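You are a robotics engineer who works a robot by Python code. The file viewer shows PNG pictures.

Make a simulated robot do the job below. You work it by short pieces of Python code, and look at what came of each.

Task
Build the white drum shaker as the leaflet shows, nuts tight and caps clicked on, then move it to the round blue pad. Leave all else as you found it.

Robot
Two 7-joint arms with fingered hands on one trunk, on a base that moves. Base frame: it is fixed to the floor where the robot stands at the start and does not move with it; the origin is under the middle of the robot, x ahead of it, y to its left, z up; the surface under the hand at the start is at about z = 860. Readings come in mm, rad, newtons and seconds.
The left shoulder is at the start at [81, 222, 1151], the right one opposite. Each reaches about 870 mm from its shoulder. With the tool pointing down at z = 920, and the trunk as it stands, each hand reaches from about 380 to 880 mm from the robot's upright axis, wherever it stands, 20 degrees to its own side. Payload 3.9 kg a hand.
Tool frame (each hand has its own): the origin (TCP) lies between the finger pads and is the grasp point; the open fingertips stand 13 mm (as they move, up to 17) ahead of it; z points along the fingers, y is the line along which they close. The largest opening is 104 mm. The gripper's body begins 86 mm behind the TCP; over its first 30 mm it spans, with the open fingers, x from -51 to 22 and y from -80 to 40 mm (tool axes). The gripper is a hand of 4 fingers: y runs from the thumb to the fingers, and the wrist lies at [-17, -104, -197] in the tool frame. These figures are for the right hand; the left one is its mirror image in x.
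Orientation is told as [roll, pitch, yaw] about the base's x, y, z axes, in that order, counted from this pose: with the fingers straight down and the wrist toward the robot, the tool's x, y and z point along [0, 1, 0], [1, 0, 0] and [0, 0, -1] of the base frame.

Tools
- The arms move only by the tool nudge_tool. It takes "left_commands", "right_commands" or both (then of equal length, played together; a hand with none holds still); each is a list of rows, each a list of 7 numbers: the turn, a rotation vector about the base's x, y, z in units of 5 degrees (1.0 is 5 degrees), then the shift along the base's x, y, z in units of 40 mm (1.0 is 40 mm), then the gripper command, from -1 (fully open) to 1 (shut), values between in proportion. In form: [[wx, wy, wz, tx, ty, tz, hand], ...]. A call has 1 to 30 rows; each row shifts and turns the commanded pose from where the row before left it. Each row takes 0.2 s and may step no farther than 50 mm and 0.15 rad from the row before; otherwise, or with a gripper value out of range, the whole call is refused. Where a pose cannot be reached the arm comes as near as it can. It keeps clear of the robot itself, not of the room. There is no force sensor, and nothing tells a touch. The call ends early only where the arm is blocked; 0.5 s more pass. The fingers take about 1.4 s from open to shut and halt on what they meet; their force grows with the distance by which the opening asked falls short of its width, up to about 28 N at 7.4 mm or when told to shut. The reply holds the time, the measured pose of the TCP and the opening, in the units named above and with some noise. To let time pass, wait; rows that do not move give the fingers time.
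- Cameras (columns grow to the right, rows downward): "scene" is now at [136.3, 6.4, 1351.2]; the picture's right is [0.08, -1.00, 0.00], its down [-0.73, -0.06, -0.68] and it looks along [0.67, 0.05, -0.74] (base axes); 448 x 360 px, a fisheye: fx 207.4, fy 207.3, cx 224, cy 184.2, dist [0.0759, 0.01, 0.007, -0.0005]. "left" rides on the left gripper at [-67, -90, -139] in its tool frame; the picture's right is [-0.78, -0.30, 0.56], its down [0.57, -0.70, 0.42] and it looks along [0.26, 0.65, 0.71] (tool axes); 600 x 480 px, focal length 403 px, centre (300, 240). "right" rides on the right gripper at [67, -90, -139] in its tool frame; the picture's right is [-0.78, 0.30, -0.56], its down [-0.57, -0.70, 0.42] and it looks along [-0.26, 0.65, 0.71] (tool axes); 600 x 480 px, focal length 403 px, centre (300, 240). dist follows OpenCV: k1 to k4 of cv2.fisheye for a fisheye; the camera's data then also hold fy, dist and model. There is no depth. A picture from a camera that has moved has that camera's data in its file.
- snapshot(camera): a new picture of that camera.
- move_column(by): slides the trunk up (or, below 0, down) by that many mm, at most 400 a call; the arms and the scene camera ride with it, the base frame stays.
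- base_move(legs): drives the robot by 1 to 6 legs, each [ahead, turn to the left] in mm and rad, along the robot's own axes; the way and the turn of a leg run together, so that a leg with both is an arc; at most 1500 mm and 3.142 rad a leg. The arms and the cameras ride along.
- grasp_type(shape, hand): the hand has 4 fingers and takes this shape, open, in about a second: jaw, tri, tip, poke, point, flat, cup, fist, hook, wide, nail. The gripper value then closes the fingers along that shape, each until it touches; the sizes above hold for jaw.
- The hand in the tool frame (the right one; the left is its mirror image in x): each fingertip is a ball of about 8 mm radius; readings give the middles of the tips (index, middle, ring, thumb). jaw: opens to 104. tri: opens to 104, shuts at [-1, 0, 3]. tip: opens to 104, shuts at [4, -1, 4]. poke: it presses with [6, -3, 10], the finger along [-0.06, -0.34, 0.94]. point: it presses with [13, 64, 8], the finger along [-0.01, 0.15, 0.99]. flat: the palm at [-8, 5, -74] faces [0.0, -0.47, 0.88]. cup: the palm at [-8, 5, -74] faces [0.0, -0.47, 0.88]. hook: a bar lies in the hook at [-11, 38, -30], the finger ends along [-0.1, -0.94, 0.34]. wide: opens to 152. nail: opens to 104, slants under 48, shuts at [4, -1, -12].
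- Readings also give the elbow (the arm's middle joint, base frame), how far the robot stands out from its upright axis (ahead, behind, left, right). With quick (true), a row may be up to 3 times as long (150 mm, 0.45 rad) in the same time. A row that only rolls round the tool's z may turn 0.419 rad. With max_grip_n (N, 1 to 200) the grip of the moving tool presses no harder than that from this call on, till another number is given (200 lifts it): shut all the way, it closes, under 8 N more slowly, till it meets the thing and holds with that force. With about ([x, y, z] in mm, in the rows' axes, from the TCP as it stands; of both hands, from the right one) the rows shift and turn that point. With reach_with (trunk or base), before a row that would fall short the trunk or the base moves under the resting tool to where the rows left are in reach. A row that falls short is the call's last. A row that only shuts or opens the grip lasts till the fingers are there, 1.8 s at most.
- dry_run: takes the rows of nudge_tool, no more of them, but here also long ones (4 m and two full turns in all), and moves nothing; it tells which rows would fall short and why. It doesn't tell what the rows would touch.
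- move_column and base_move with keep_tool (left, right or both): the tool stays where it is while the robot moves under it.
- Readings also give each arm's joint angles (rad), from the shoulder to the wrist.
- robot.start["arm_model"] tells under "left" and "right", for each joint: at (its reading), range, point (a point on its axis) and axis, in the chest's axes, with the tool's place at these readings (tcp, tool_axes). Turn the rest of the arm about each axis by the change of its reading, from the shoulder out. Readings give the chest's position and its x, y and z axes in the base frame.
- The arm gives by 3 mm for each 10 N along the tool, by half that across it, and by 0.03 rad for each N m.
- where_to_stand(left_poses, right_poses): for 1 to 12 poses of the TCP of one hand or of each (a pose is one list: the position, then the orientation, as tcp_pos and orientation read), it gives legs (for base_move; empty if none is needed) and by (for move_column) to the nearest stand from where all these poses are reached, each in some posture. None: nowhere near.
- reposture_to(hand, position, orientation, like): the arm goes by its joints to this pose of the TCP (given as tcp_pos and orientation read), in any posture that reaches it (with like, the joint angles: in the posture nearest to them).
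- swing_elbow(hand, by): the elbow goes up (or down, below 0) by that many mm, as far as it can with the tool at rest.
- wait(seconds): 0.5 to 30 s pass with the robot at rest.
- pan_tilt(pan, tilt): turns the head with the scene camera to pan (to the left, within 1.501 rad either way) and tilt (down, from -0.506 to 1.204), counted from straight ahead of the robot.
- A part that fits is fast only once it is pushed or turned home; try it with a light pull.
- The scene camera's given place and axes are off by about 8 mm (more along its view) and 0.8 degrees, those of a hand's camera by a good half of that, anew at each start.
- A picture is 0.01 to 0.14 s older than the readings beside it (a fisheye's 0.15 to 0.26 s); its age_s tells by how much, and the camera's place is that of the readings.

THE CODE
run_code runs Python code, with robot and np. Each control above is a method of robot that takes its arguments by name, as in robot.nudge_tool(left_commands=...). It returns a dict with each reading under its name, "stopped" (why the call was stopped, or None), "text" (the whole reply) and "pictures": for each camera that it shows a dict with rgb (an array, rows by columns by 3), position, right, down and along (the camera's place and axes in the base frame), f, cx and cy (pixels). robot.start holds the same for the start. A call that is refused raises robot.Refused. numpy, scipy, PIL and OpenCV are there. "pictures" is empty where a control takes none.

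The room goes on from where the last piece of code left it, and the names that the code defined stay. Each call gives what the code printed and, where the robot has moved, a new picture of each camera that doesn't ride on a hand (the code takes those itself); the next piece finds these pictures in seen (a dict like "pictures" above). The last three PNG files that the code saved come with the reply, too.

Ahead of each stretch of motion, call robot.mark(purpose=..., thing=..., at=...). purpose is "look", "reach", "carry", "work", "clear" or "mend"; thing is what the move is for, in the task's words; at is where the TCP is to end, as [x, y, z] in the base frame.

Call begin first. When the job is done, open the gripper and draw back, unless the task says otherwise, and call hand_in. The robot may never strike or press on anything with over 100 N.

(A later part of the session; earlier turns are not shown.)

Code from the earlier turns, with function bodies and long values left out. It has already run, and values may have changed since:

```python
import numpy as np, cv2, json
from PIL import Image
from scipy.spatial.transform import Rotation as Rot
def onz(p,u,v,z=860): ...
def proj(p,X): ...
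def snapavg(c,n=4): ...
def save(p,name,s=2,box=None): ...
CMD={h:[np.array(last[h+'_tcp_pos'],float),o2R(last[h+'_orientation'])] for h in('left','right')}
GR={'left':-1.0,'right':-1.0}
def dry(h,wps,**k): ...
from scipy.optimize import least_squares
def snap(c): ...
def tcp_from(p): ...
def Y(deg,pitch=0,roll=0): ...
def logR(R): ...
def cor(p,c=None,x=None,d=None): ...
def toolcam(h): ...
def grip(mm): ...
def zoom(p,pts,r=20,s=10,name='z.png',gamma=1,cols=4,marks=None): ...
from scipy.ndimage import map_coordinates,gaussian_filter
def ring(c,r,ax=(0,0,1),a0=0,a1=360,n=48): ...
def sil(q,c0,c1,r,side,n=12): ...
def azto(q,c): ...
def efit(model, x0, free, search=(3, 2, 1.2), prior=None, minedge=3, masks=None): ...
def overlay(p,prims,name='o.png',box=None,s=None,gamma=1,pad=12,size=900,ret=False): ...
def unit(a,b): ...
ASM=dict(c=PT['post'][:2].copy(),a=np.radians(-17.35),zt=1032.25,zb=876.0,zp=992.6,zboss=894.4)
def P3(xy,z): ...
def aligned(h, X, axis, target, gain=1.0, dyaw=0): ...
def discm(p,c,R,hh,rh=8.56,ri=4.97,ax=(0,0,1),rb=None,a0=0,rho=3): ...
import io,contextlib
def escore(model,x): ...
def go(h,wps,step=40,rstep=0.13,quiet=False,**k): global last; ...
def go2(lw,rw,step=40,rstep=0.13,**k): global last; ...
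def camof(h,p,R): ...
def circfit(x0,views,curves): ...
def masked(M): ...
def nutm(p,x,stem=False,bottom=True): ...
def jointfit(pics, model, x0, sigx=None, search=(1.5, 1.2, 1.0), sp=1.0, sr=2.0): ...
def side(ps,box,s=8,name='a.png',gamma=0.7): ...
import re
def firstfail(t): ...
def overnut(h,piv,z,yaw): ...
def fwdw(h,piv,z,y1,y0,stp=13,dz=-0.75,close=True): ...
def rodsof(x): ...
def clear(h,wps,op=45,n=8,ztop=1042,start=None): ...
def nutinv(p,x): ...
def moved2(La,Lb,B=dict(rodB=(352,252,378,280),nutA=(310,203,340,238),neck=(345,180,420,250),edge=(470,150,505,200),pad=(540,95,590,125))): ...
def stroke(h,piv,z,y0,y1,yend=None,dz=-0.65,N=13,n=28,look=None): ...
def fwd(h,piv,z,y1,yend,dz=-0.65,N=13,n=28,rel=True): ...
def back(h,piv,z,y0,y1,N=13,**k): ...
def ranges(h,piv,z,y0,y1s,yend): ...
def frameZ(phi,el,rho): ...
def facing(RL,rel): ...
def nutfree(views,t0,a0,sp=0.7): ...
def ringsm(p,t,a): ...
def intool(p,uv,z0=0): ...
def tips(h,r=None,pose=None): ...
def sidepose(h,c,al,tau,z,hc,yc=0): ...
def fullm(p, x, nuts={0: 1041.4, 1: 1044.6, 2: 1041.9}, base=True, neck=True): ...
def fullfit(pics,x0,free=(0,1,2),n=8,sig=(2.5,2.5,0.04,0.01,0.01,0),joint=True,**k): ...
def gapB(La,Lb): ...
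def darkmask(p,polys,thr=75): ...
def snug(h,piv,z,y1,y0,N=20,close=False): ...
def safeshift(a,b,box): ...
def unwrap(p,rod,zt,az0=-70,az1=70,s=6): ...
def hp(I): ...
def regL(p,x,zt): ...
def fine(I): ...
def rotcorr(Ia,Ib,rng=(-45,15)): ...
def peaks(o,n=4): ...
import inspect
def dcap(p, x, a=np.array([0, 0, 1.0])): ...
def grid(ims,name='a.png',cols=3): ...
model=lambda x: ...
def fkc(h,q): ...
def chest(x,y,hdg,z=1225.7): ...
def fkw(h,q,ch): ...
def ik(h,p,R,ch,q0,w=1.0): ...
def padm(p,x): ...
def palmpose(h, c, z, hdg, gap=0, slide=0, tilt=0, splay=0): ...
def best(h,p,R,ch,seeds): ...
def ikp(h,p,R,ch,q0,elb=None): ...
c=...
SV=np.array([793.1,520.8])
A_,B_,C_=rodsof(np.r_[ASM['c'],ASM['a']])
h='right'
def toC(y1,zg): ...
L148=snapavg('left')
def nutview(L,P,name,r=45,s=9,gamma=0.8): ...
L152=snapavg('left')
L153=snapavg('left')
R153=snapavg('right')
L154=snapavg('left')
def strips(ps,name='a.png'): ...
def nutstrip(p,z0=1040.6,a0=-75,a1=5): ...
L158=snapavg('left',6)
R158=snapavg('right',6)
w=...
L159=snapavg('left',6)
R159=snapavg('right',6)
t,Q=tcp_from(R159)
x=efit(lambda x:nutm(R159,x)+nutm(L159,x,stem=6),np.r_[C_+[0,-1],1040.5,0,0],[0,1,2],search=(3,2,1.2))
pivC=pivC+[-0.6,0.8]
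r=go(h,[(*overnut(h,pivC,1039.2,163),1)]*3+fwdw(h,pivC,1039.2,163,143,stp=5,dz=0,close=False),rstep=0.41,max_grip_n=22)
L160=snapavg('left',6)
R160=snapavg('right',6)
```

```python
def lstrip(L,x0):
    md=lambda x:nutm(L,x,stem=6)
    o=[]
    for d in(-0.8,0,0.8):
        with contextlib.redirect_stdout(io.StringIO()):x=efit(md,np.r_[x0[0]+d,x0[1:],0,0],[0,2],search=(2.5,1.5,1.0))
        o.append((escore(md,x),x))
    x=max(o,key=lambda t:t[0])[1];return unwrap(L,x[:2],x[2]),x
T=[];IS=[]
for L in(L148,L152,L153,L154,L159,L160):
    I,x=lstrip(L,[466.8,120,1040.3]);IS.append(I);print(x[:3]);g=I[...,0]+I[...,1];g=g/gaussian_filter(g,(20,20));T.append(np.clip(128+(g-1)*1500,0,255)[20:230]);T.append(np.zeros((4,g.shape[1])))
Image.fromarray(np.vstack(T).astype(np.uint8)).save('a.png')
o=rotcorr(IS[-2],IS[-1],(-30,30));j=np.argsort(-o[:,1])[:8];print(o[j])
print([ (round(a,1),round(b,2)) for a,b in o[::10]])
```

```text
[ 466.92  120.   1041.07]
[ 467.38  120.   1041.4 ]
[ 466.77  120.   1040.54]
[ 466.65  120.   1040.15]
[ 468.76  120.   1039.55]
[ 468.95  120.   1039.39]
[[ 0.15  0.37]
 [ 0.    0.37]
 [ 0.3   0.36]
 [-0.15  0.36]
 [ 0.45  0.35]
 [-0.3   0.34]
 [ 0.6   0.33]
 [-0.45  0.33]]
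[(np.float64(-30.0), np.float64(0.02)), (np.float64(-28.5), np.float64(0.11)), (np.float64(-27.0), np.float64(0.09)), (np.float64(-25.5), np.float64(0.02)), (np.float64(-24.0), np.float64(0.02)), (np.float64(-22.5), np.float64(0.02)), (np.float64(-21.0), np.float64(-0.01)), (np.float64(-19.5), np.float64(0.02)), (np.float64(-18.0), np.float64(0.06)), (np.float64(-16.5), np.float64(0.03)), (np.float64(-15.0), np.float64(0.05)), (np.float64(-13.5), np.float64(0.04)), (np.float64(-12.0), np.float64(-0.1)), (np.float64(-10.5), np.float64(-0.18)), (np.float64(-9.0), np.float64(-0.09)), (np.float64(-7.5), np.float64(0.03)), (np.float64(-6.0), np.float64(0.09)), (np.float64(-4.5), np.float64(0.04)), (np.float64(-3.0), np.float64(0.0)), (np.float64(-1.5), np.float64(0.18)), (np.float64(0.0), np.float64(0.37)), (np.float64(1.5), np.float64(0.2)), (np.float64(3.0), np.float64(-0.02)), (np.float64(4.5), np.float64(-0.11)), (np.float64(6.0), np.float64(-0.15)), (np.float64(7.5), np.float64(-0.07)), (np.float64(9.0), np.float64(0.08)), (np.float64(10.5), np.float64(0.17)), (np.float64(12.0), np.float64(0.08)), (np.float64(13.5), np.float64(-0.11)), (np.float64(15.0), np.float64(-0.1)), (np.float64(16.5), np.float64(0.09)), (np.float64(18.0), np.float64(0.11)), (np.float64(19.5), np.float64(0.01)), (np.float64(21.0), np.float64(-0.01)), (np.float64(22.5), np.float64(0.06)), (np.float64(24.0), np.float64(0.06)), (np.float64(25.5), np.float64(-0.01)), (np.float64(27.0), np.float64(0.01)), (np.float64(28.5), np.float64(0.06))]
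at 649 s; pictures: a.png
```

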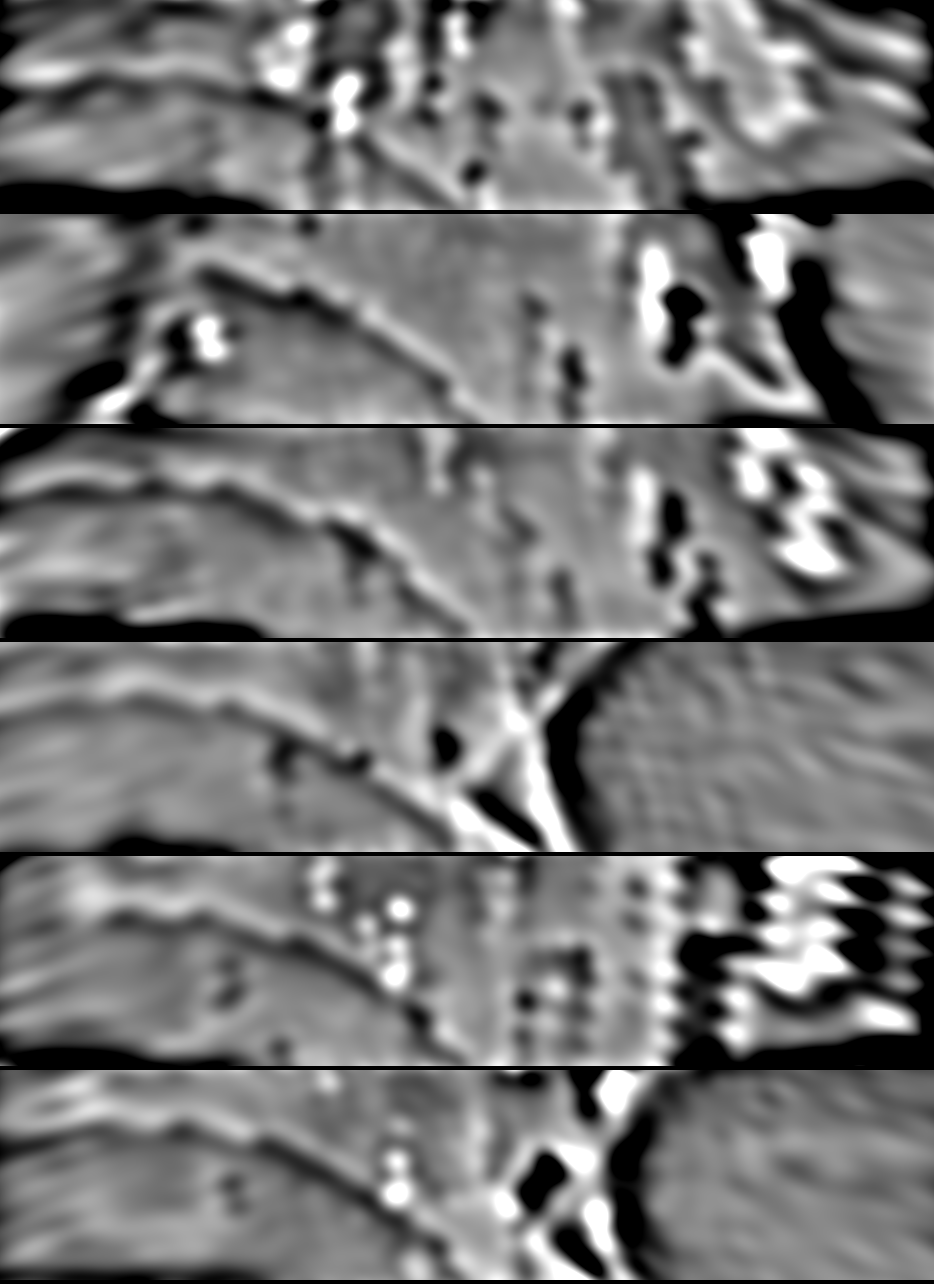

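```python
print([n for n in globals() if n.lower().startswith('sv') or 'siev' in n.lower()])
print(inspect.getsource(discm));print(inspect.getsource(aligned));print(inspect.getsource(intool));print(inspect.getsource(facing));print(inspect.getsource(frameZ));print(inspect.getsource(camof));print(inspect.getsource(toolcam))
S161=snapavg('scene',6);uv=proj(cor(S161),P3(SV,865)[None])[0];print(uv);zoom(S161,[uv],r=60,s=7,name='a.png')
vis=[]
for n,p in list(globals().items()):
    if isinstance(p,dict) and 'rgb' in p and 'cam' in p and re.match(r'^[LR]\d+\w*$',n):
        X=P3(SV,870);uv=proj(cor(p),X[None])[0];d=np.linalg.norm(np.array(p['position'])-X)
        if 30<uv[0]<570 and 30<uv[1]<450 and np.dot(X-p['position'],p['along'])>0: vis.append((round(d),n,uv.round()))
vis.sort(key=lambda t:t[0]);T=[]
for d,n,uv in vis[:18]:
    r_=int(403*45/d);a=np.array(Image.fromarray(globals()[n]['rgb']).crop((int(uv[0]-r_),int(uv[1]-r_),int(uv[0]+r_),int(uv[1]+r_))).resize((250,250),Image.BICUBIC));cv2.putText(a,n,(3,16),0,0.6,(255,0,0),2);T.append(a)
grid(T,'b.png',cols=6)
```

```text
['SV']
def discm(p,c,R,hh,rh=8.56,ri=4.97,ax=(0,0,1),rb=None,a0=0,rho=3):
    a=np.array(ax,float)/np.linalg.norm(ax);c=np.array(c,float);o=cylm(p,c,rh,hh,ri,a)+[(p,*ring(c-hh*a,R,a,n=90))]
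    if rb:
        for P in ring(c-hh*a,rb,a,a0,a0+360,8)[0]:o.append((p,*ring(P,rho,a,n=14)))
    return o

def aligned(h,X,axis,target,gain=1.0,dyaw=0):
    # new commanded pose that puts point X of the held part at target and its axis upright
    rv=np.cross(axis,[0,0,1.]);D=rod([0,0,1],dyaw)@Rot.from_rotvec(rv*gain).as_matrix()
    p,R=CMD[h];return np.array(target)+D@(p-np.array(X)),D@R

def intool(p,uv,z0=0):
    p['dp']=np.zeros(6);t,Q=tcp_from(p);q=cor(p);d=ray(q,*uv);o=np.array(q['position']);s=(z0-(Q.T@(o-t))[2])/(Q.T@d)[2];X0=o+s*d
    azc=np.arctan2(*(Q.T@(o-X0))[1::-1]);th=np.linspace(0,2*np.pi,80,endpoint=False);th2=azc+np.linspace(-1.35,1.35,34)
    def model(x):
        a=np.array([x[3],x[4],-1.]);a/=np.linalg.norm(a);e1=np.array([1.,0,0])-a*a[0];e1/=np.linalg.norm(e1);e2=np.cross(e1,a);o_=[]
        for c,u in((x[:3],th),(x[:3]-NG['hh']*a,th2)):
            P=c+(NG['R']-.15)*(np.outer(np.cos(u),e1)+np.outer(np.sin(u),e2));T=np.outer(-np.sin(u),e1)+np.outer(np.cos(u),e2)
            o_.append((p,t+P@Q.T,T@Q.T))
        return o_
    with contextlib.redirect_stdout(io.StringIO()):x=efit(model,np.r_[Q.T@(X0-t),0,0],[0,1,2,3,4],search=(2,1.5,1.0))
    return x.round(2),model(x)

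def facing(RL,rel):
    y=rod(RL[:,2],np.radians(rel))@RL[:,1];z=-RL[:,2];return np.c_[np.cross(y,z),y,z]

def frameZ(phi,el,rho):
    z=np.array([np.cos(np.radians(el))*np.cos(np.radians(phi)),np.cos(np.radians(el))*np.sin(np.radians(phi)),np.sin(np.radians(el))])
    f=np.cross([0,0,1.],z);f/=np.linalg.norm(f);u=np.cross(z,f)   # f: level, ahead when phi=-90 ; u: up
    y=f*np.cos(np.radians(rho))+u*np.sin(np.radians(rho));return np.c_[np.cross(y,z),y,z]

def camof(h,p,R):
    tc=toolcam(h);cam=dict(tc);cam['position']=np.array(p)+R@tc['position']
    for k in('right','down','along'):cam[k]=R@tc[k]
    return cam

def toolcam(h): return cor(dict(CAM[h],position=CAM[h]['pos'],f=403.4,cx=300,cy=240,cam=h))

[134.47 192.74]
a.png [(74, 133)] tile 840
at 649 s; pictures: a.png, b.png
```

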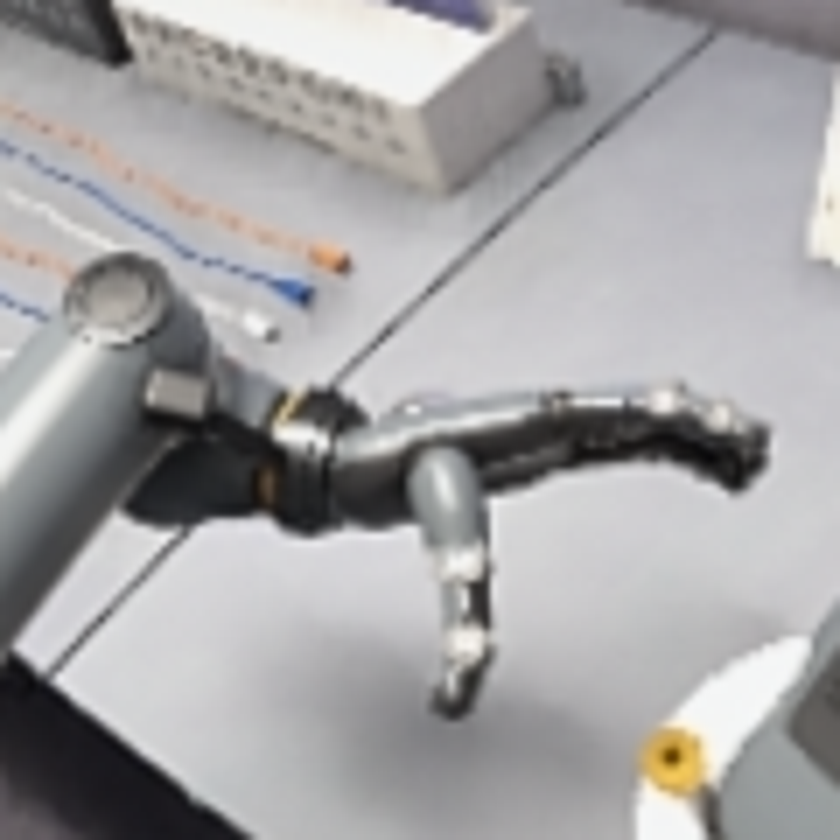

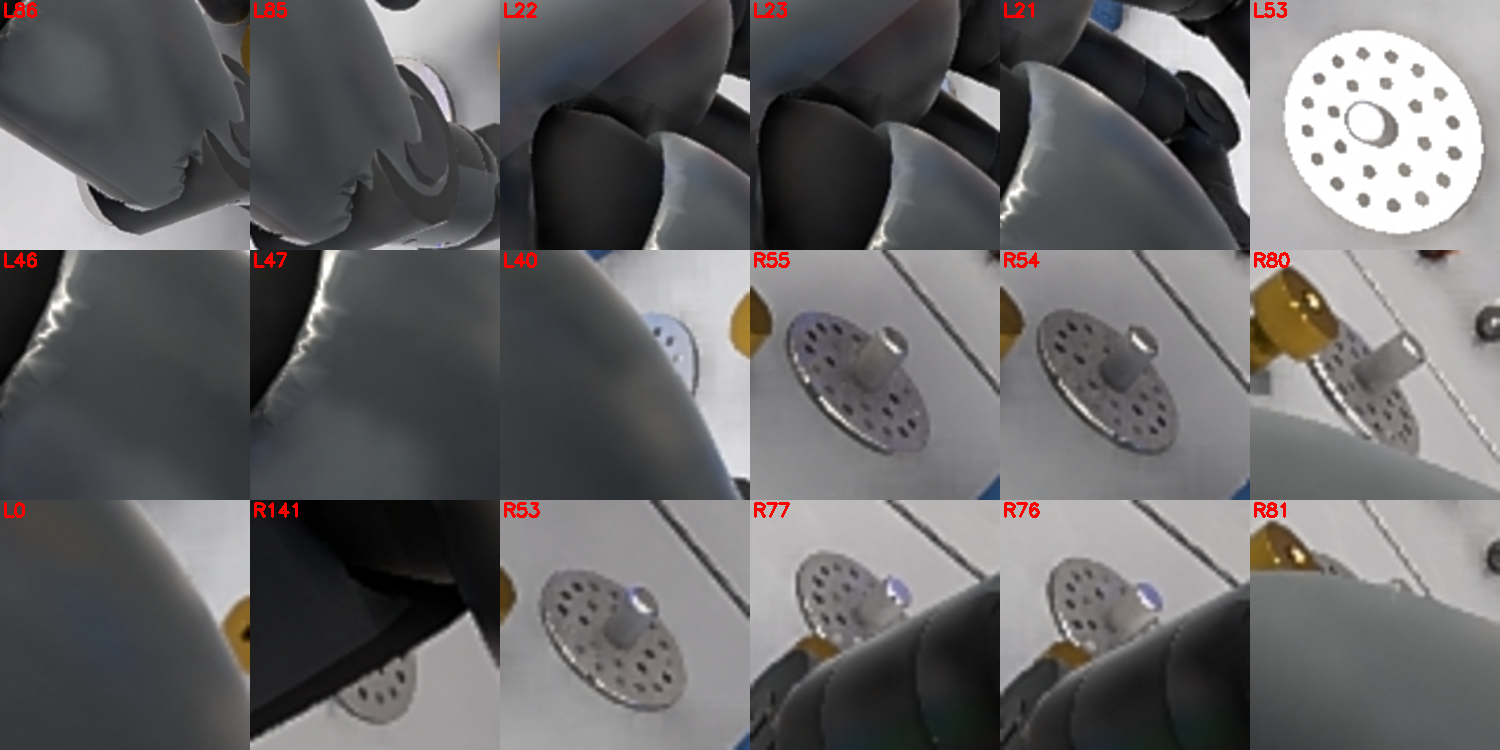

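```python
def line(h,p1,R1,n,g=None,arc=0,start=None,ease=False):
    p,R=start or CMD[h];rv=logR(R1@R.T);w=[]
    for i in range(1,n+1):
        s=i/n;w.append((p+(np.array(p1)-p)*s+[0,0,arc*np.sin(np.pi*s)],Rot.from_rotvec(rv*s).as_matrix()@R,g))
    return w
STl=np.array([1.8,0,0.])
RSv=Y(15);pSv=P3(SV,882.1)-RSv@STl
print(np.degrees(np.linalg.norm(logR(RSv@CMD['left'][1].T))))
lw=line('left',pSv+[0,0,32],RSv,14,grip(34),arc=35)
pr,Rr=CMD['right'];rw=[(pr,Rr,grip(33)),(pr+[0,0,14],Rr,grip(36)),(pr+[0,0,40],Rr,grip(45))]
print(go2(lw+[(pSv,RSv,grip(24))],rw,dry=True,rstep=0.14))
print(clear('left',lw,op=60,n=1))
```

```text
80.23594267209894
every row is in reach
left fingertips at the last pose, as now bent (base frame): [[876.0, 525.0, 896.0], [871.0, 550.0, 895.0], [863.0, 575.0, 899.0], [711.0, 496.0, 896.0]]
right fingertips at the last pose, as now bent (base frame): [[451.0, 121.0, 1076.0], [462.0, 136.0, 1076.0], [489.0, 140.0, 1143.0], [482.0, 110.0, 1077.0]]
[59, 80, 100, 121, 142, 164, 177, 168, 157, 145, 132, 119, 104, 90]
at 649 s; pictures: scene
```

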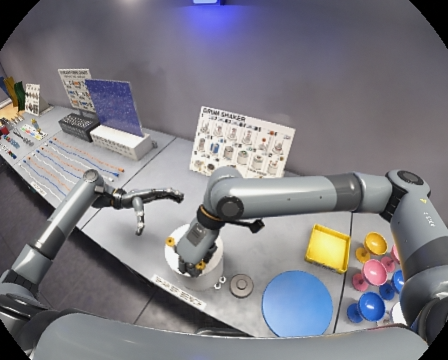

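```python
robot.mark(purpose='clear',thing='third thumb nut',at=(pr+[0,0,40]).tolist())
r=go('right',rw,max_grip_n=22)
L161=snapavg('left',6);R161=snapavg('right',4)
robot.mark(purpose='reach',thing='sieve',at=pSv.tolist())
last=robot.grasp_type(shape='tri',hand='left');GR['left']=-1
r=go('left',lw,rstep=0.14,max_grip_n=12);print(r['left_fingertips'],r['left_joint angles'])
L162=snapavg('left',4)
save(L161,'a.png',s=4,box=(320,230,600,480));save(L162,'b.png',s=2)
```

```text
right pos [ 465.6  119.  1079.2] ori [0.002, 0.001, 2.5] open 44.4 err [-1.35 -0.56  0.  ] rerr 0.005
left pos [791.9 517.2 912.9] ori [-0.001, 0.003, 0.26] open 34.8 err [-1.67 -1.86 -1.2 ] rerr 0.004
[[-9.3, 25.3, 4.2], [10.9, 24.3, 3.6], [29.8, -7.1, -54.0], [-0.3, -24.9, 3.0]] [0.517, 0.927, -0.648, 1.227, 0.768, -0.759, 0.543]
at 655 s; pictures: scene, a.png, b.png
```

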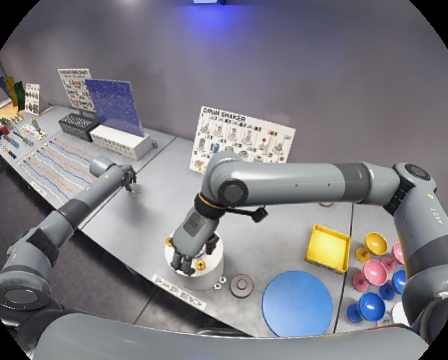

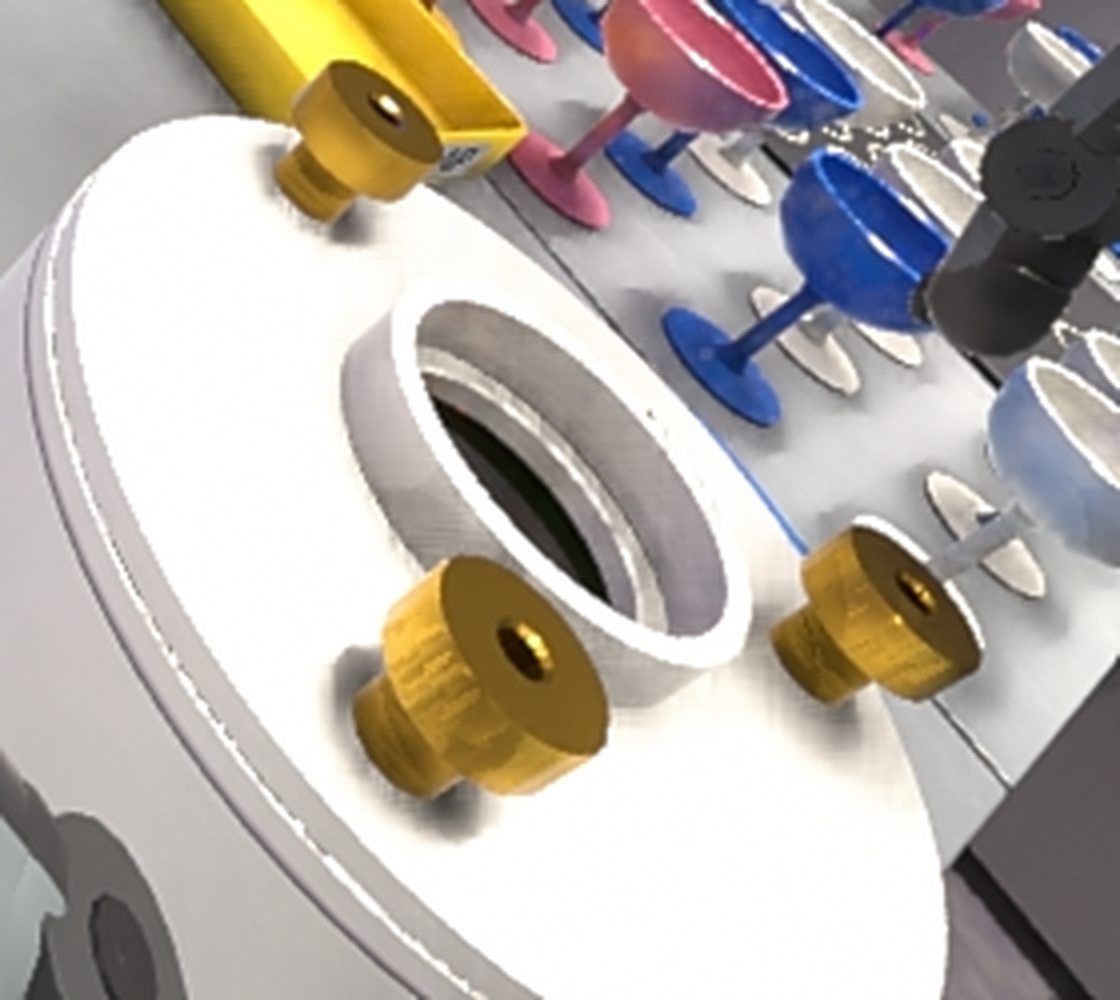

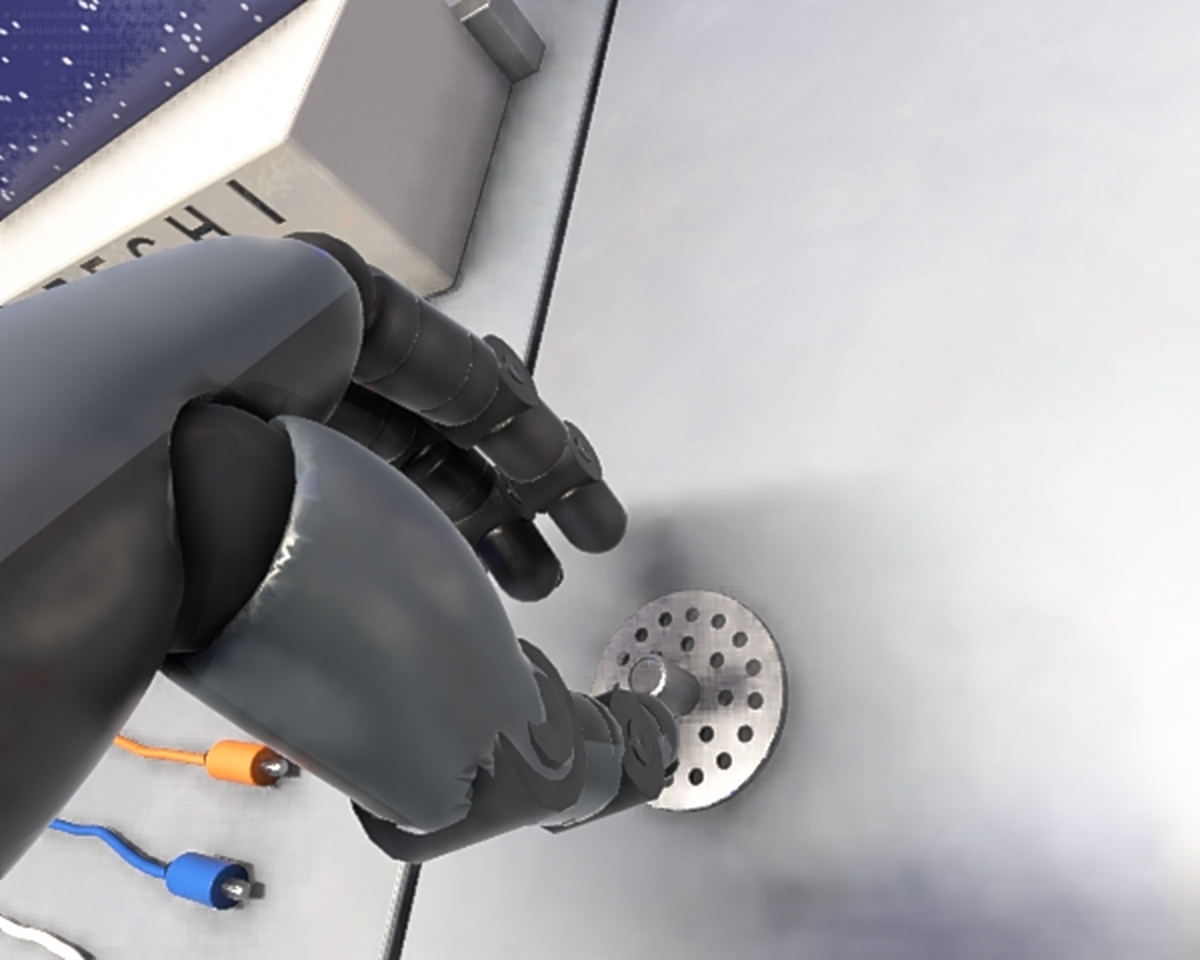

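```python
S162=snapavg('scene',5)
y5=fullfit([S162,L161,R161],np.r_[ASM['c'],ASM['a'],0,0,0],nuts={0:1041.3,1:1041.3,2:1041.3},n=3,sig=(1,1,0.01,0,0,0))
def md(p,y): return fullm(p,np.r_[y[:3],0,0,0],nuts={0:y[3],1:y[4],2:y[5]})
yy=jointfit([L161,R161],md,np.r_[y5[:3],1041.3,1041.3,1041.3],search=(2,1.5,1.0));print(yy)
overlay(L161,md(L161,yy),'a.png',box=(320,230,600,480),s=4)
SG=dict(R=28.05,rs=5.6,hs=16.7,t=2.4)
def sievem(p,x,edge=True):
    # x: centre of the plate's top, tilt
    q=cor(p);a=unit(x[3],x[4]);c=np.array(x[:3]);az=azto(q,c)
    o=[ring(c,SG['R'],a,az+90,az+270,40),ring(c-SG['t']*a,SG['R'],a,az-85,az+85,40),ring(c+SG['hs']*a,SG['rs']-.2,a,n=24)]+[sil(q,c+2*a,c+(SG['hs']-1)*a,SG['rs'],s,8) for s in(1,-1)]
    return [(p,*e) for e in o]
x=efit(lambda x:sievem(L162,x),np.r_[SV,864.9,0,0],[0,1],search=(4,2.5,1.5,1));print(x)
t,Q=tcp_from(L162);print(t,Q.T@(x[:3]-t));overlay(L162,sievem(L162,x),'b.png')
```

```text
[(18859, [521.689, 156.474, -0.473, 0.0, 0.0, 0.0]), (18531, [521.193, 156.646, -0.462, 0.0, 0.0, 0.0]), (15834, [519.554, 153.902, -0.48, 0.0, 0.0, 0.0])]
  joint n 822 inl 592 [[-0.9, -0.1, 0.5, 0.4, -2.1, 0.9], [0.5, -0.2, -0.2, 2.7, 0.9, 0.8], [-0.3, -0.3, -0.9, -0.1, 0.4, 0.5]]
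[521.44 154.84] [-27.2   0.    0. ] 0.0 [array([576.58, 126.5 ]), array([518.41, 216.76]), array([469.32, 121.25])]
  joint n 606 inl 448 [[0.9, -0.3, -0.4, 1.5, 0.1, 1.0], [0.5, 0.4, -0.3, -0.5, 0.1, 0.8]]
[ 521.03  154.93   -0.48 1041.29 1041.6  1041.31]
a.png (320, 230, 600, 480) 4
  fit n 45 inl 37 med 0.26
[790.33 522.06 864.9    0.     0.  ]
[791.15 516.07 914.56] [ 5.95  0.91 49.67]
b.png (280, 281, 403, 416) 6
at 655 s; pictures: a.png, b.png
```

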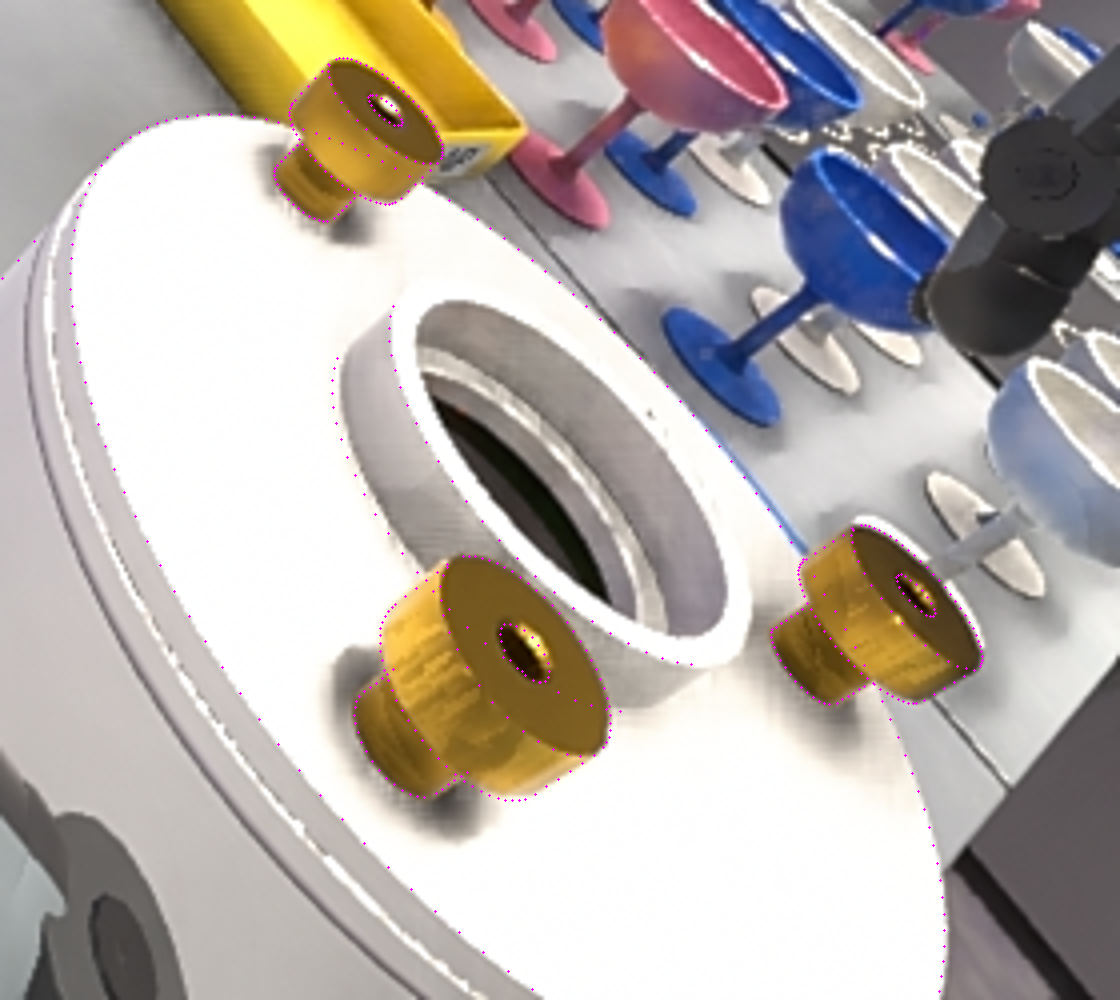

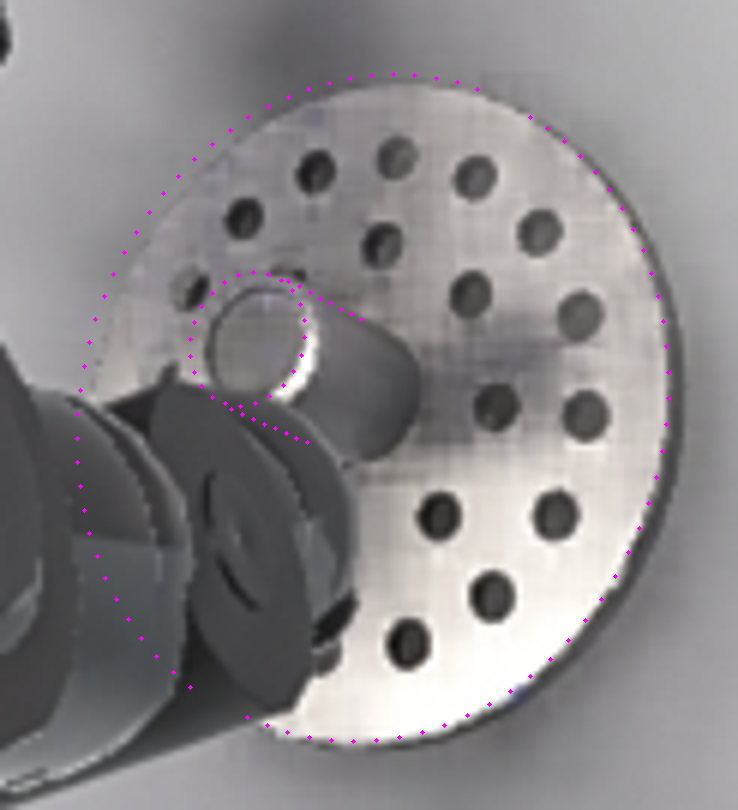

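```python
ASM['c']=np.array([521.1,154.9]);ASM['a']=yy[2];A_,B_,C_=rodsof(np.r_[ASM['c'],ASM['a']])
q=cor(L162);cv=lambda x,y:(280+x/6,281+y/6)
Ho=np.array([onz(q,*cv(*xy),864.9)[:2] for xy in[(244,218),(316,171),(396,158),(475,178),(540,232),(580,316),(585,415),(555,515),(492,596),(408,643)]])
Hi=np.array([onz(q,*cv(*xy),864.9)[:2] for xy in[(382,245),(470,294),(496,406),(439,516)]])
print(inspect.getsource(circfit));print(circfit(Ho))
c=np.array(circfit(Ho)[0][:2]) if not np.isscalar(circfit(Ho)[0]) else np.array(circfit(Ho)[:2])
print(c,np.linalg.norm(Ho-c,axis=1),np.degrees(np.arctan2(*(Ho-c).T[::-1])),np.linalg.norm(Hi-c,axis=1),np.degrees(np.arctan2(*(Hi-c).T[::-1])))
```

```text
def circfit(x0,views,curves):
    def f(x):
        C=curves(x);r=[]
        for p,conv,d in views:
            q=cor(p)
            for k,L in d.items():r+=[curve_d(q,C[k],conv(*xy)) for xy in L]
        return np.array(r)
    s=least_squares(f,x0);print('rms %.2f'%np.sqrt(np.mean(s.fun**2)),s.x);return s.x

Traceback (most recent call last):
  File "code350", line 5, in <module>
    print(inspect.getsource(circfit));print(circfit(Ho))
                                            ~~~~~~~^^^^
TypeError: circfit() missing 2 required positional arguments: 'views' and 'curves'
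at 655 s; pictures: none, as the robot has not moved
```

```python
s_=least_squares(lambda x:np.linalg.norm(Ho-x[:2],axis=1)-x[2],[791,521,21]).x;c=s_[:2]
print(s_,np.linalg.norm(Ho-c,axis=1),np.degrees(np.arctan2(*(Ho-c).T[::-1])),np.linalg.norm(Hi-c,axis=1),np.degrees(np.arctan2(*(Hi-c).T[::-1])))
def sievem(p,x,R=None,hs=None):
    q=cor(p);a=unit(x[3],x[4]);c=np.array(x[:3]);az=azto(q,c);R=R or SG['R'];hs=hs or SG['hs']
    o=[ring(c,R-0.3,a,n=90),ring(c+hs*a,SG['rs']-.2,a,n=24),ring(c,SG['rs'],a,az-80,az+80,12)]+[sil(q,c+2*a,c+(hs-1)*a,SG['rs'],s,8) for s in(1,-1)]
    return [(p,*e) for e in o]
x=efit(lambda x:sievem(L162,x[:5],x[5],x[6]),np.r_[c,864.9,0,0,28.05,16.7],[0,1,5,6],search=(2,1.5,1));print(x)
t,Q=tcp_from(L162);print(t,Q.T@(x[:3]-t));overlay(L162,sievem(L162,x[:5],x[5],x[6]),'b.png')
for i in range(3):
    p=snap('left');print(tcp_from(p)[0])
```

```text
[789.44 521.    20.89] [20.89 20.97 20.8  20.84 20.92 20.94 20.86 20.91 20.9  20.86] [  25.21    2.62  -19.79  -42.53  -64.97  -87.58 -109.8  -132.33 -154.84
 -177.42] [12.94 12.92 12.92 12.95] [ -19.56  -64.73 -109.57 -155.02]
  fit n 111 inl 94 med 0.14
[789.23 520.85 864.9    0.     0.    27.92  16.79]
[791.15 516.07 914.56] [ 5.07 -0.46 49.67]
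b.png (283, 283, 403, 416) 6
[791.15 516.07 914.56]
[791.15 516.07 914.56]
[791.15 516.07 914.56]
at 655 s; pictures: b.png
```

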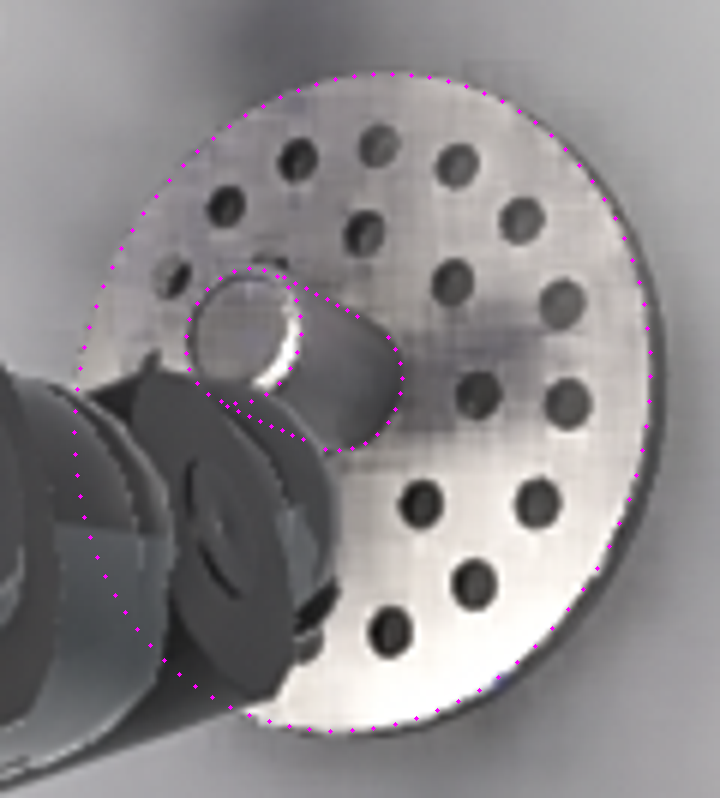

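```python
SG['R']=28.0;SG['hs']=16.8
p,R=CMD['left'];d=R@np.array([3.4,-0.7,31.7]);print(p+d)
r=go('left',[(p+d*[1,1,0.5],R,grip(26)),(p+d,R,grip(24))],max_grip_n=12);print(r['left_fingertips'])
L163=snapavg('left',4);t,Q=tcp_from(L163)
def holes(p,x,ph):
    a=unit(x[3],x[4]);c=np.array(x[:3]);o=[]
    for P in np.vstack([ring(c,20.9,a,ph,ph+360,16)[0],ring(c,12.93,a,ph,ph+360,8)[0]]):o.append((p,*ring(P,1.85,a,n=10)))
    return o
md=lambda y:sievem(L163,y[:5])+holes(L163,y[:5],y[5])
x=efit(md,np.r_[789.3,520.9,864.9,0,0,-19.7],[0,1],search=(4,2.5,1.5));x=efit(md,x,[0,1,2,5],search=(1.5,1));print(x,t,Q.T@(x[:3]-t));overlay(L163,md(x),'a.png')
```

```text
[792.01 522.16 882.4 ]
left pos [790.9 520.4 882.1] ori [-0.001, -0.001, 0.267] open 30.3 err [-1.11 -1.76 -0.3 ] rerr 0.005
[[-9.2, 20.4, 3.2], [10.9, 21.7, 2.7], [29.8, -7.1, -54.0], [0.1, -21.2, 2.0]]
  fit n 149 inl 64 med 0.59
  fit n 142 inl 86 med 0.37
[790.04 520.57 865.79   0.     0.   -19.4 ] [791.29 520.95 883.2 ] [-0.03 -1.29 17.42]
a.png (254, 256, 384, 403) 6
at 656 s; pictures: scene, a.png
```

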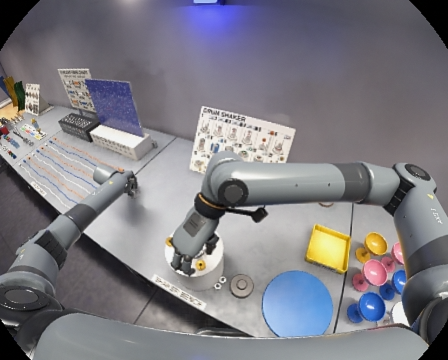

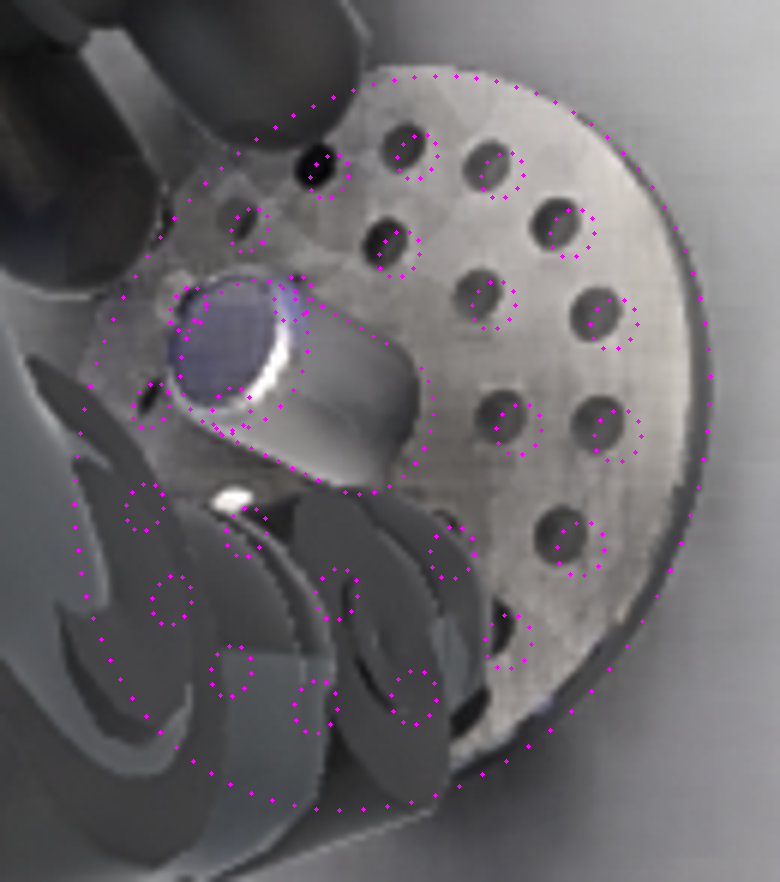

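```python
p,R=CMD['left'];p=p+R@np.array([0,-0.6,0])
r=go('left',[(p,R,1),(p,R,1),(p,R,1)],max_grip_n=12);print(r['left_fingertips'])
L164=snapavg('left',4)
robot.mark(purpose='carry',thing='sieve',at=P3(ASM['c'],1041).tolist())
r=go('left',[(p+[0,0,24],R,1,8)],max_grip_n=12);print(r['left_fingertips'])
L165=snapavg('left',4)
side([L163,L164,L165],(254,256,384,403),s=4,name='a.png',gamma=0.8)
```

```text
left pos [790.8 520.7 882.3] ori [0.0, -0.001, 0.268] open 0.9 err [-0.63 -1.31 -0.1 ] rerr 0.006
[[-8.2, 9.3, 3.8], [11.2, 7.3, 4.1], [29.6, -7.1, -58.9], [-0.2, -9.9, 3.6]]
left pos [790.5 519.5 906.1] ori [0.0, -0.001, 0.268] open 0.9 err [-0.93 -2.51 -0.3 ] rerr 0.006
[[-8.2, 9.3, 3.8], [11.2, 7.3, 4.1], [29.6, -5.0, -63.7], [-0.2, -9.9, 3.6]]
at 659 s; pictures: scene, a.png
```

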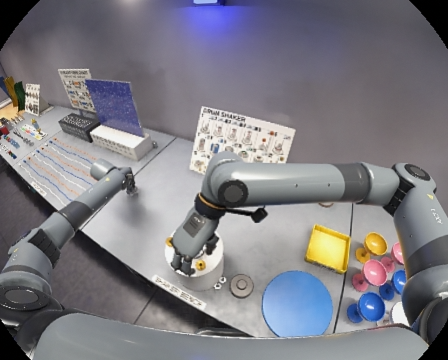

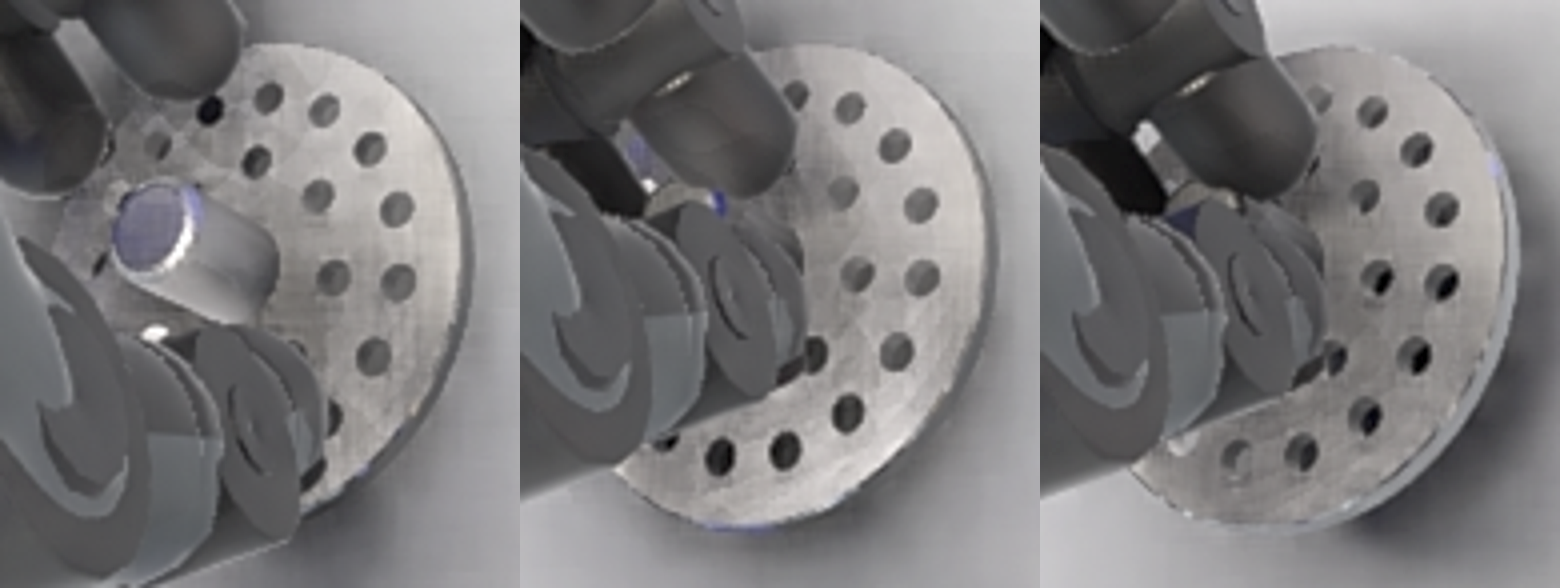

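```python
def sievefit(p,x0,free=(0,1,2,3,4,5),n=6,sig=(0.5,0.5,0.5,0.01,0.01,0.7),ret=False):
    def md(y):return masked(sievem(p,y[:5])[:1]+holes(p,y[:5],y[5])+[(p,*ring(np.array(y[:3])-SG['t']*unit(y[3],y[4]),SG['R']-.1,unit(y[3],y[4]),azto(cor(p),np.array(y[:3]))-70,azto(cor(p),np.array(y[:3]))+70,30))])
    rg=np.random.default_rng(1);o=[];free=list(free)
    for i in range(n):
        x=np.array(x0,float);x[free]+=(rg.normal(size=6)*sig)[free] if i else 0
        with contextlib.redirect_stdout(io.StringIO()):x=efit(md,x,free,search=(1.5,1.2,1.0))
        o.append((escore(md,x),x))
    o.sort(key=lambda t:-t[0]);print([(round(s),x.round(3).tolist()) for s,x in o[:3]]);return o[0][1],md
m=np.zeros((480,600),np.uint8);poly=np.array([(0,0),(225,0),(228,55),(270,120),(275,165),(240,200),(265,215),(292,280),(292,370),(150,430),(100,470),(0,520)])/4+[254,256]
cv2.fillPoly(m,[poly.round().astype(np.int32)],1);m[:,:256]=1;MSV=m>0
ims=[]
for L in(L164,L165):
    L['mask']=MSV;t,Q=tcp_from(L);x,md=sievefit(L,np.r_[t+Q@[1,0,17.4],0,0,-20]);print('tool',Q.T@(x[:3]-t),Q.T@unit(x[3],x[4]));ims.append(overlay(L,md(x),ret=True,box=(254,256,384,403),s=6))
    L['sv']=x
grid(ims,cols=2)
```

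```text
Traceback (most recent call last):
  File "code354", line 13, in <module>
    L['mask']=MSV;t,Q=tcp_from(L);x,md=sievefit(L,np.r_[t+Q@[1,0,17.4],0,0,-20]);print('tool',Q.T@(x[:3]-t),Q.T@unit(x[3],x[4]));ims.append(overlay(L,md(x),ret=True,box=(254,256,384,403),s=6))
                                       ~~~~~~~~^^^^^^^^^^^^^^^^^^^^^^^^^^^^^^^^^
  File "code354", line 6, in sievefit
    with contextlib.redirect_stdout(io.StringIO()):x=efit(md,x,free,search=(1.5,1.2,1.0))
                                                     ~~~~^^^^^^^^^^^^^^^^^^^^^^^^^^^^^^^^
  File "code26", line 47, in efit
    s_=least_squares(f,x[free],loss='cauchy',f_scale=0.4);x[free]=s_.x
  File "code26", line 44, in f
    r=[(((proj(q,P)-e)*nn).sum(1))[ok] for (p,P,T),(q,e,nn,ok) in zip(model(z),E)]
          ~~~~~~~~~^~
ValueError: operands could not be broadcast together with shapes (55,2) (56,2)
at 659 s; pictures: none, as the robot has not moved
```

```python
def sievemod(p,y):
    a=unit(y[3],y[4]);c=np.array(y[:3]);az=azto(cor(p),c)
    M=sievem(p,y[:5])[:1]+holes(p,y[:5],y[5])+[(p,*ring(c-SG['t']*a,SG['R']-.1,a,az-70,az+70,30))]
    return [(p,np.vstack([m[1] for m in M]),np.vstack([m[2] for m in M]))]
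def sievefit(ps,x0,free=(0,1,2,3,4,5),n=6,sig=(0.5,0.5,0.5,0.01,0.01,0.7)):
    md=lambda y:sum([sievemod(p,y) for p in ps],[])
    rg=np.random.default_rng(1);o=[];free=list(free)
    for i in range(n):
        x=np.array(x0,float);x[free]+=(rg.normal(size=6)*sig)[free] if i else 0
        with contextlib.redirect_stdout(io.StringIO()):x=efit(md,x,free,search=(1.5,1.2,1.0))
        o.append((escore(md,x),x))
    o.sort(key=lambda t:-t[0]);print([(round(s),x.round(3).tolist()) for s,x in o[:3]]);return o[0][1]
ims=[]
for L in(L164,L165):
    L['mask']=MSV;t,Q=tcp_from(L);x=sievefit([L],np.r_[t+Q@[1,0,17.4],0,0,-20]);print('tool',Q.T@(x[:3]-t),(Q.T@unit(x[3],x[4])*100));ims.append(overlay(L,masked(sievemod(L,x)),ret=True,box=(254,256,384,403),s=6))
    L['sv']=x
grid(ims,cols=2)
```

```text
[(4280, [791.438, 521.622, 866.062, 0.029, -0.008, -19.28]), (4268, [791.496, 521.691, 865.92, 0.029, -0.006, -19.314]), (4249, [791.358, 521.566, 866.213, 0.03, -0.008, -19.217])]
tool [ 0.24  0.32 17.35] [ -1.51   2.5  -99.96]
[(3710, [789.455, 519.939, 890.171, 0.056, 0.017, -19.95]), (3709, [789.472, 519.965, 890.129, 0.056, 0.017, -19.919]), (3707, [789.663, 520.119, 889.812, 0.057, 0.016, -19.973])]
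tool [-0.04 -0.58 16.44] [  0.24   5.93 -99.82]
at 659 s; pictures: a.png
```

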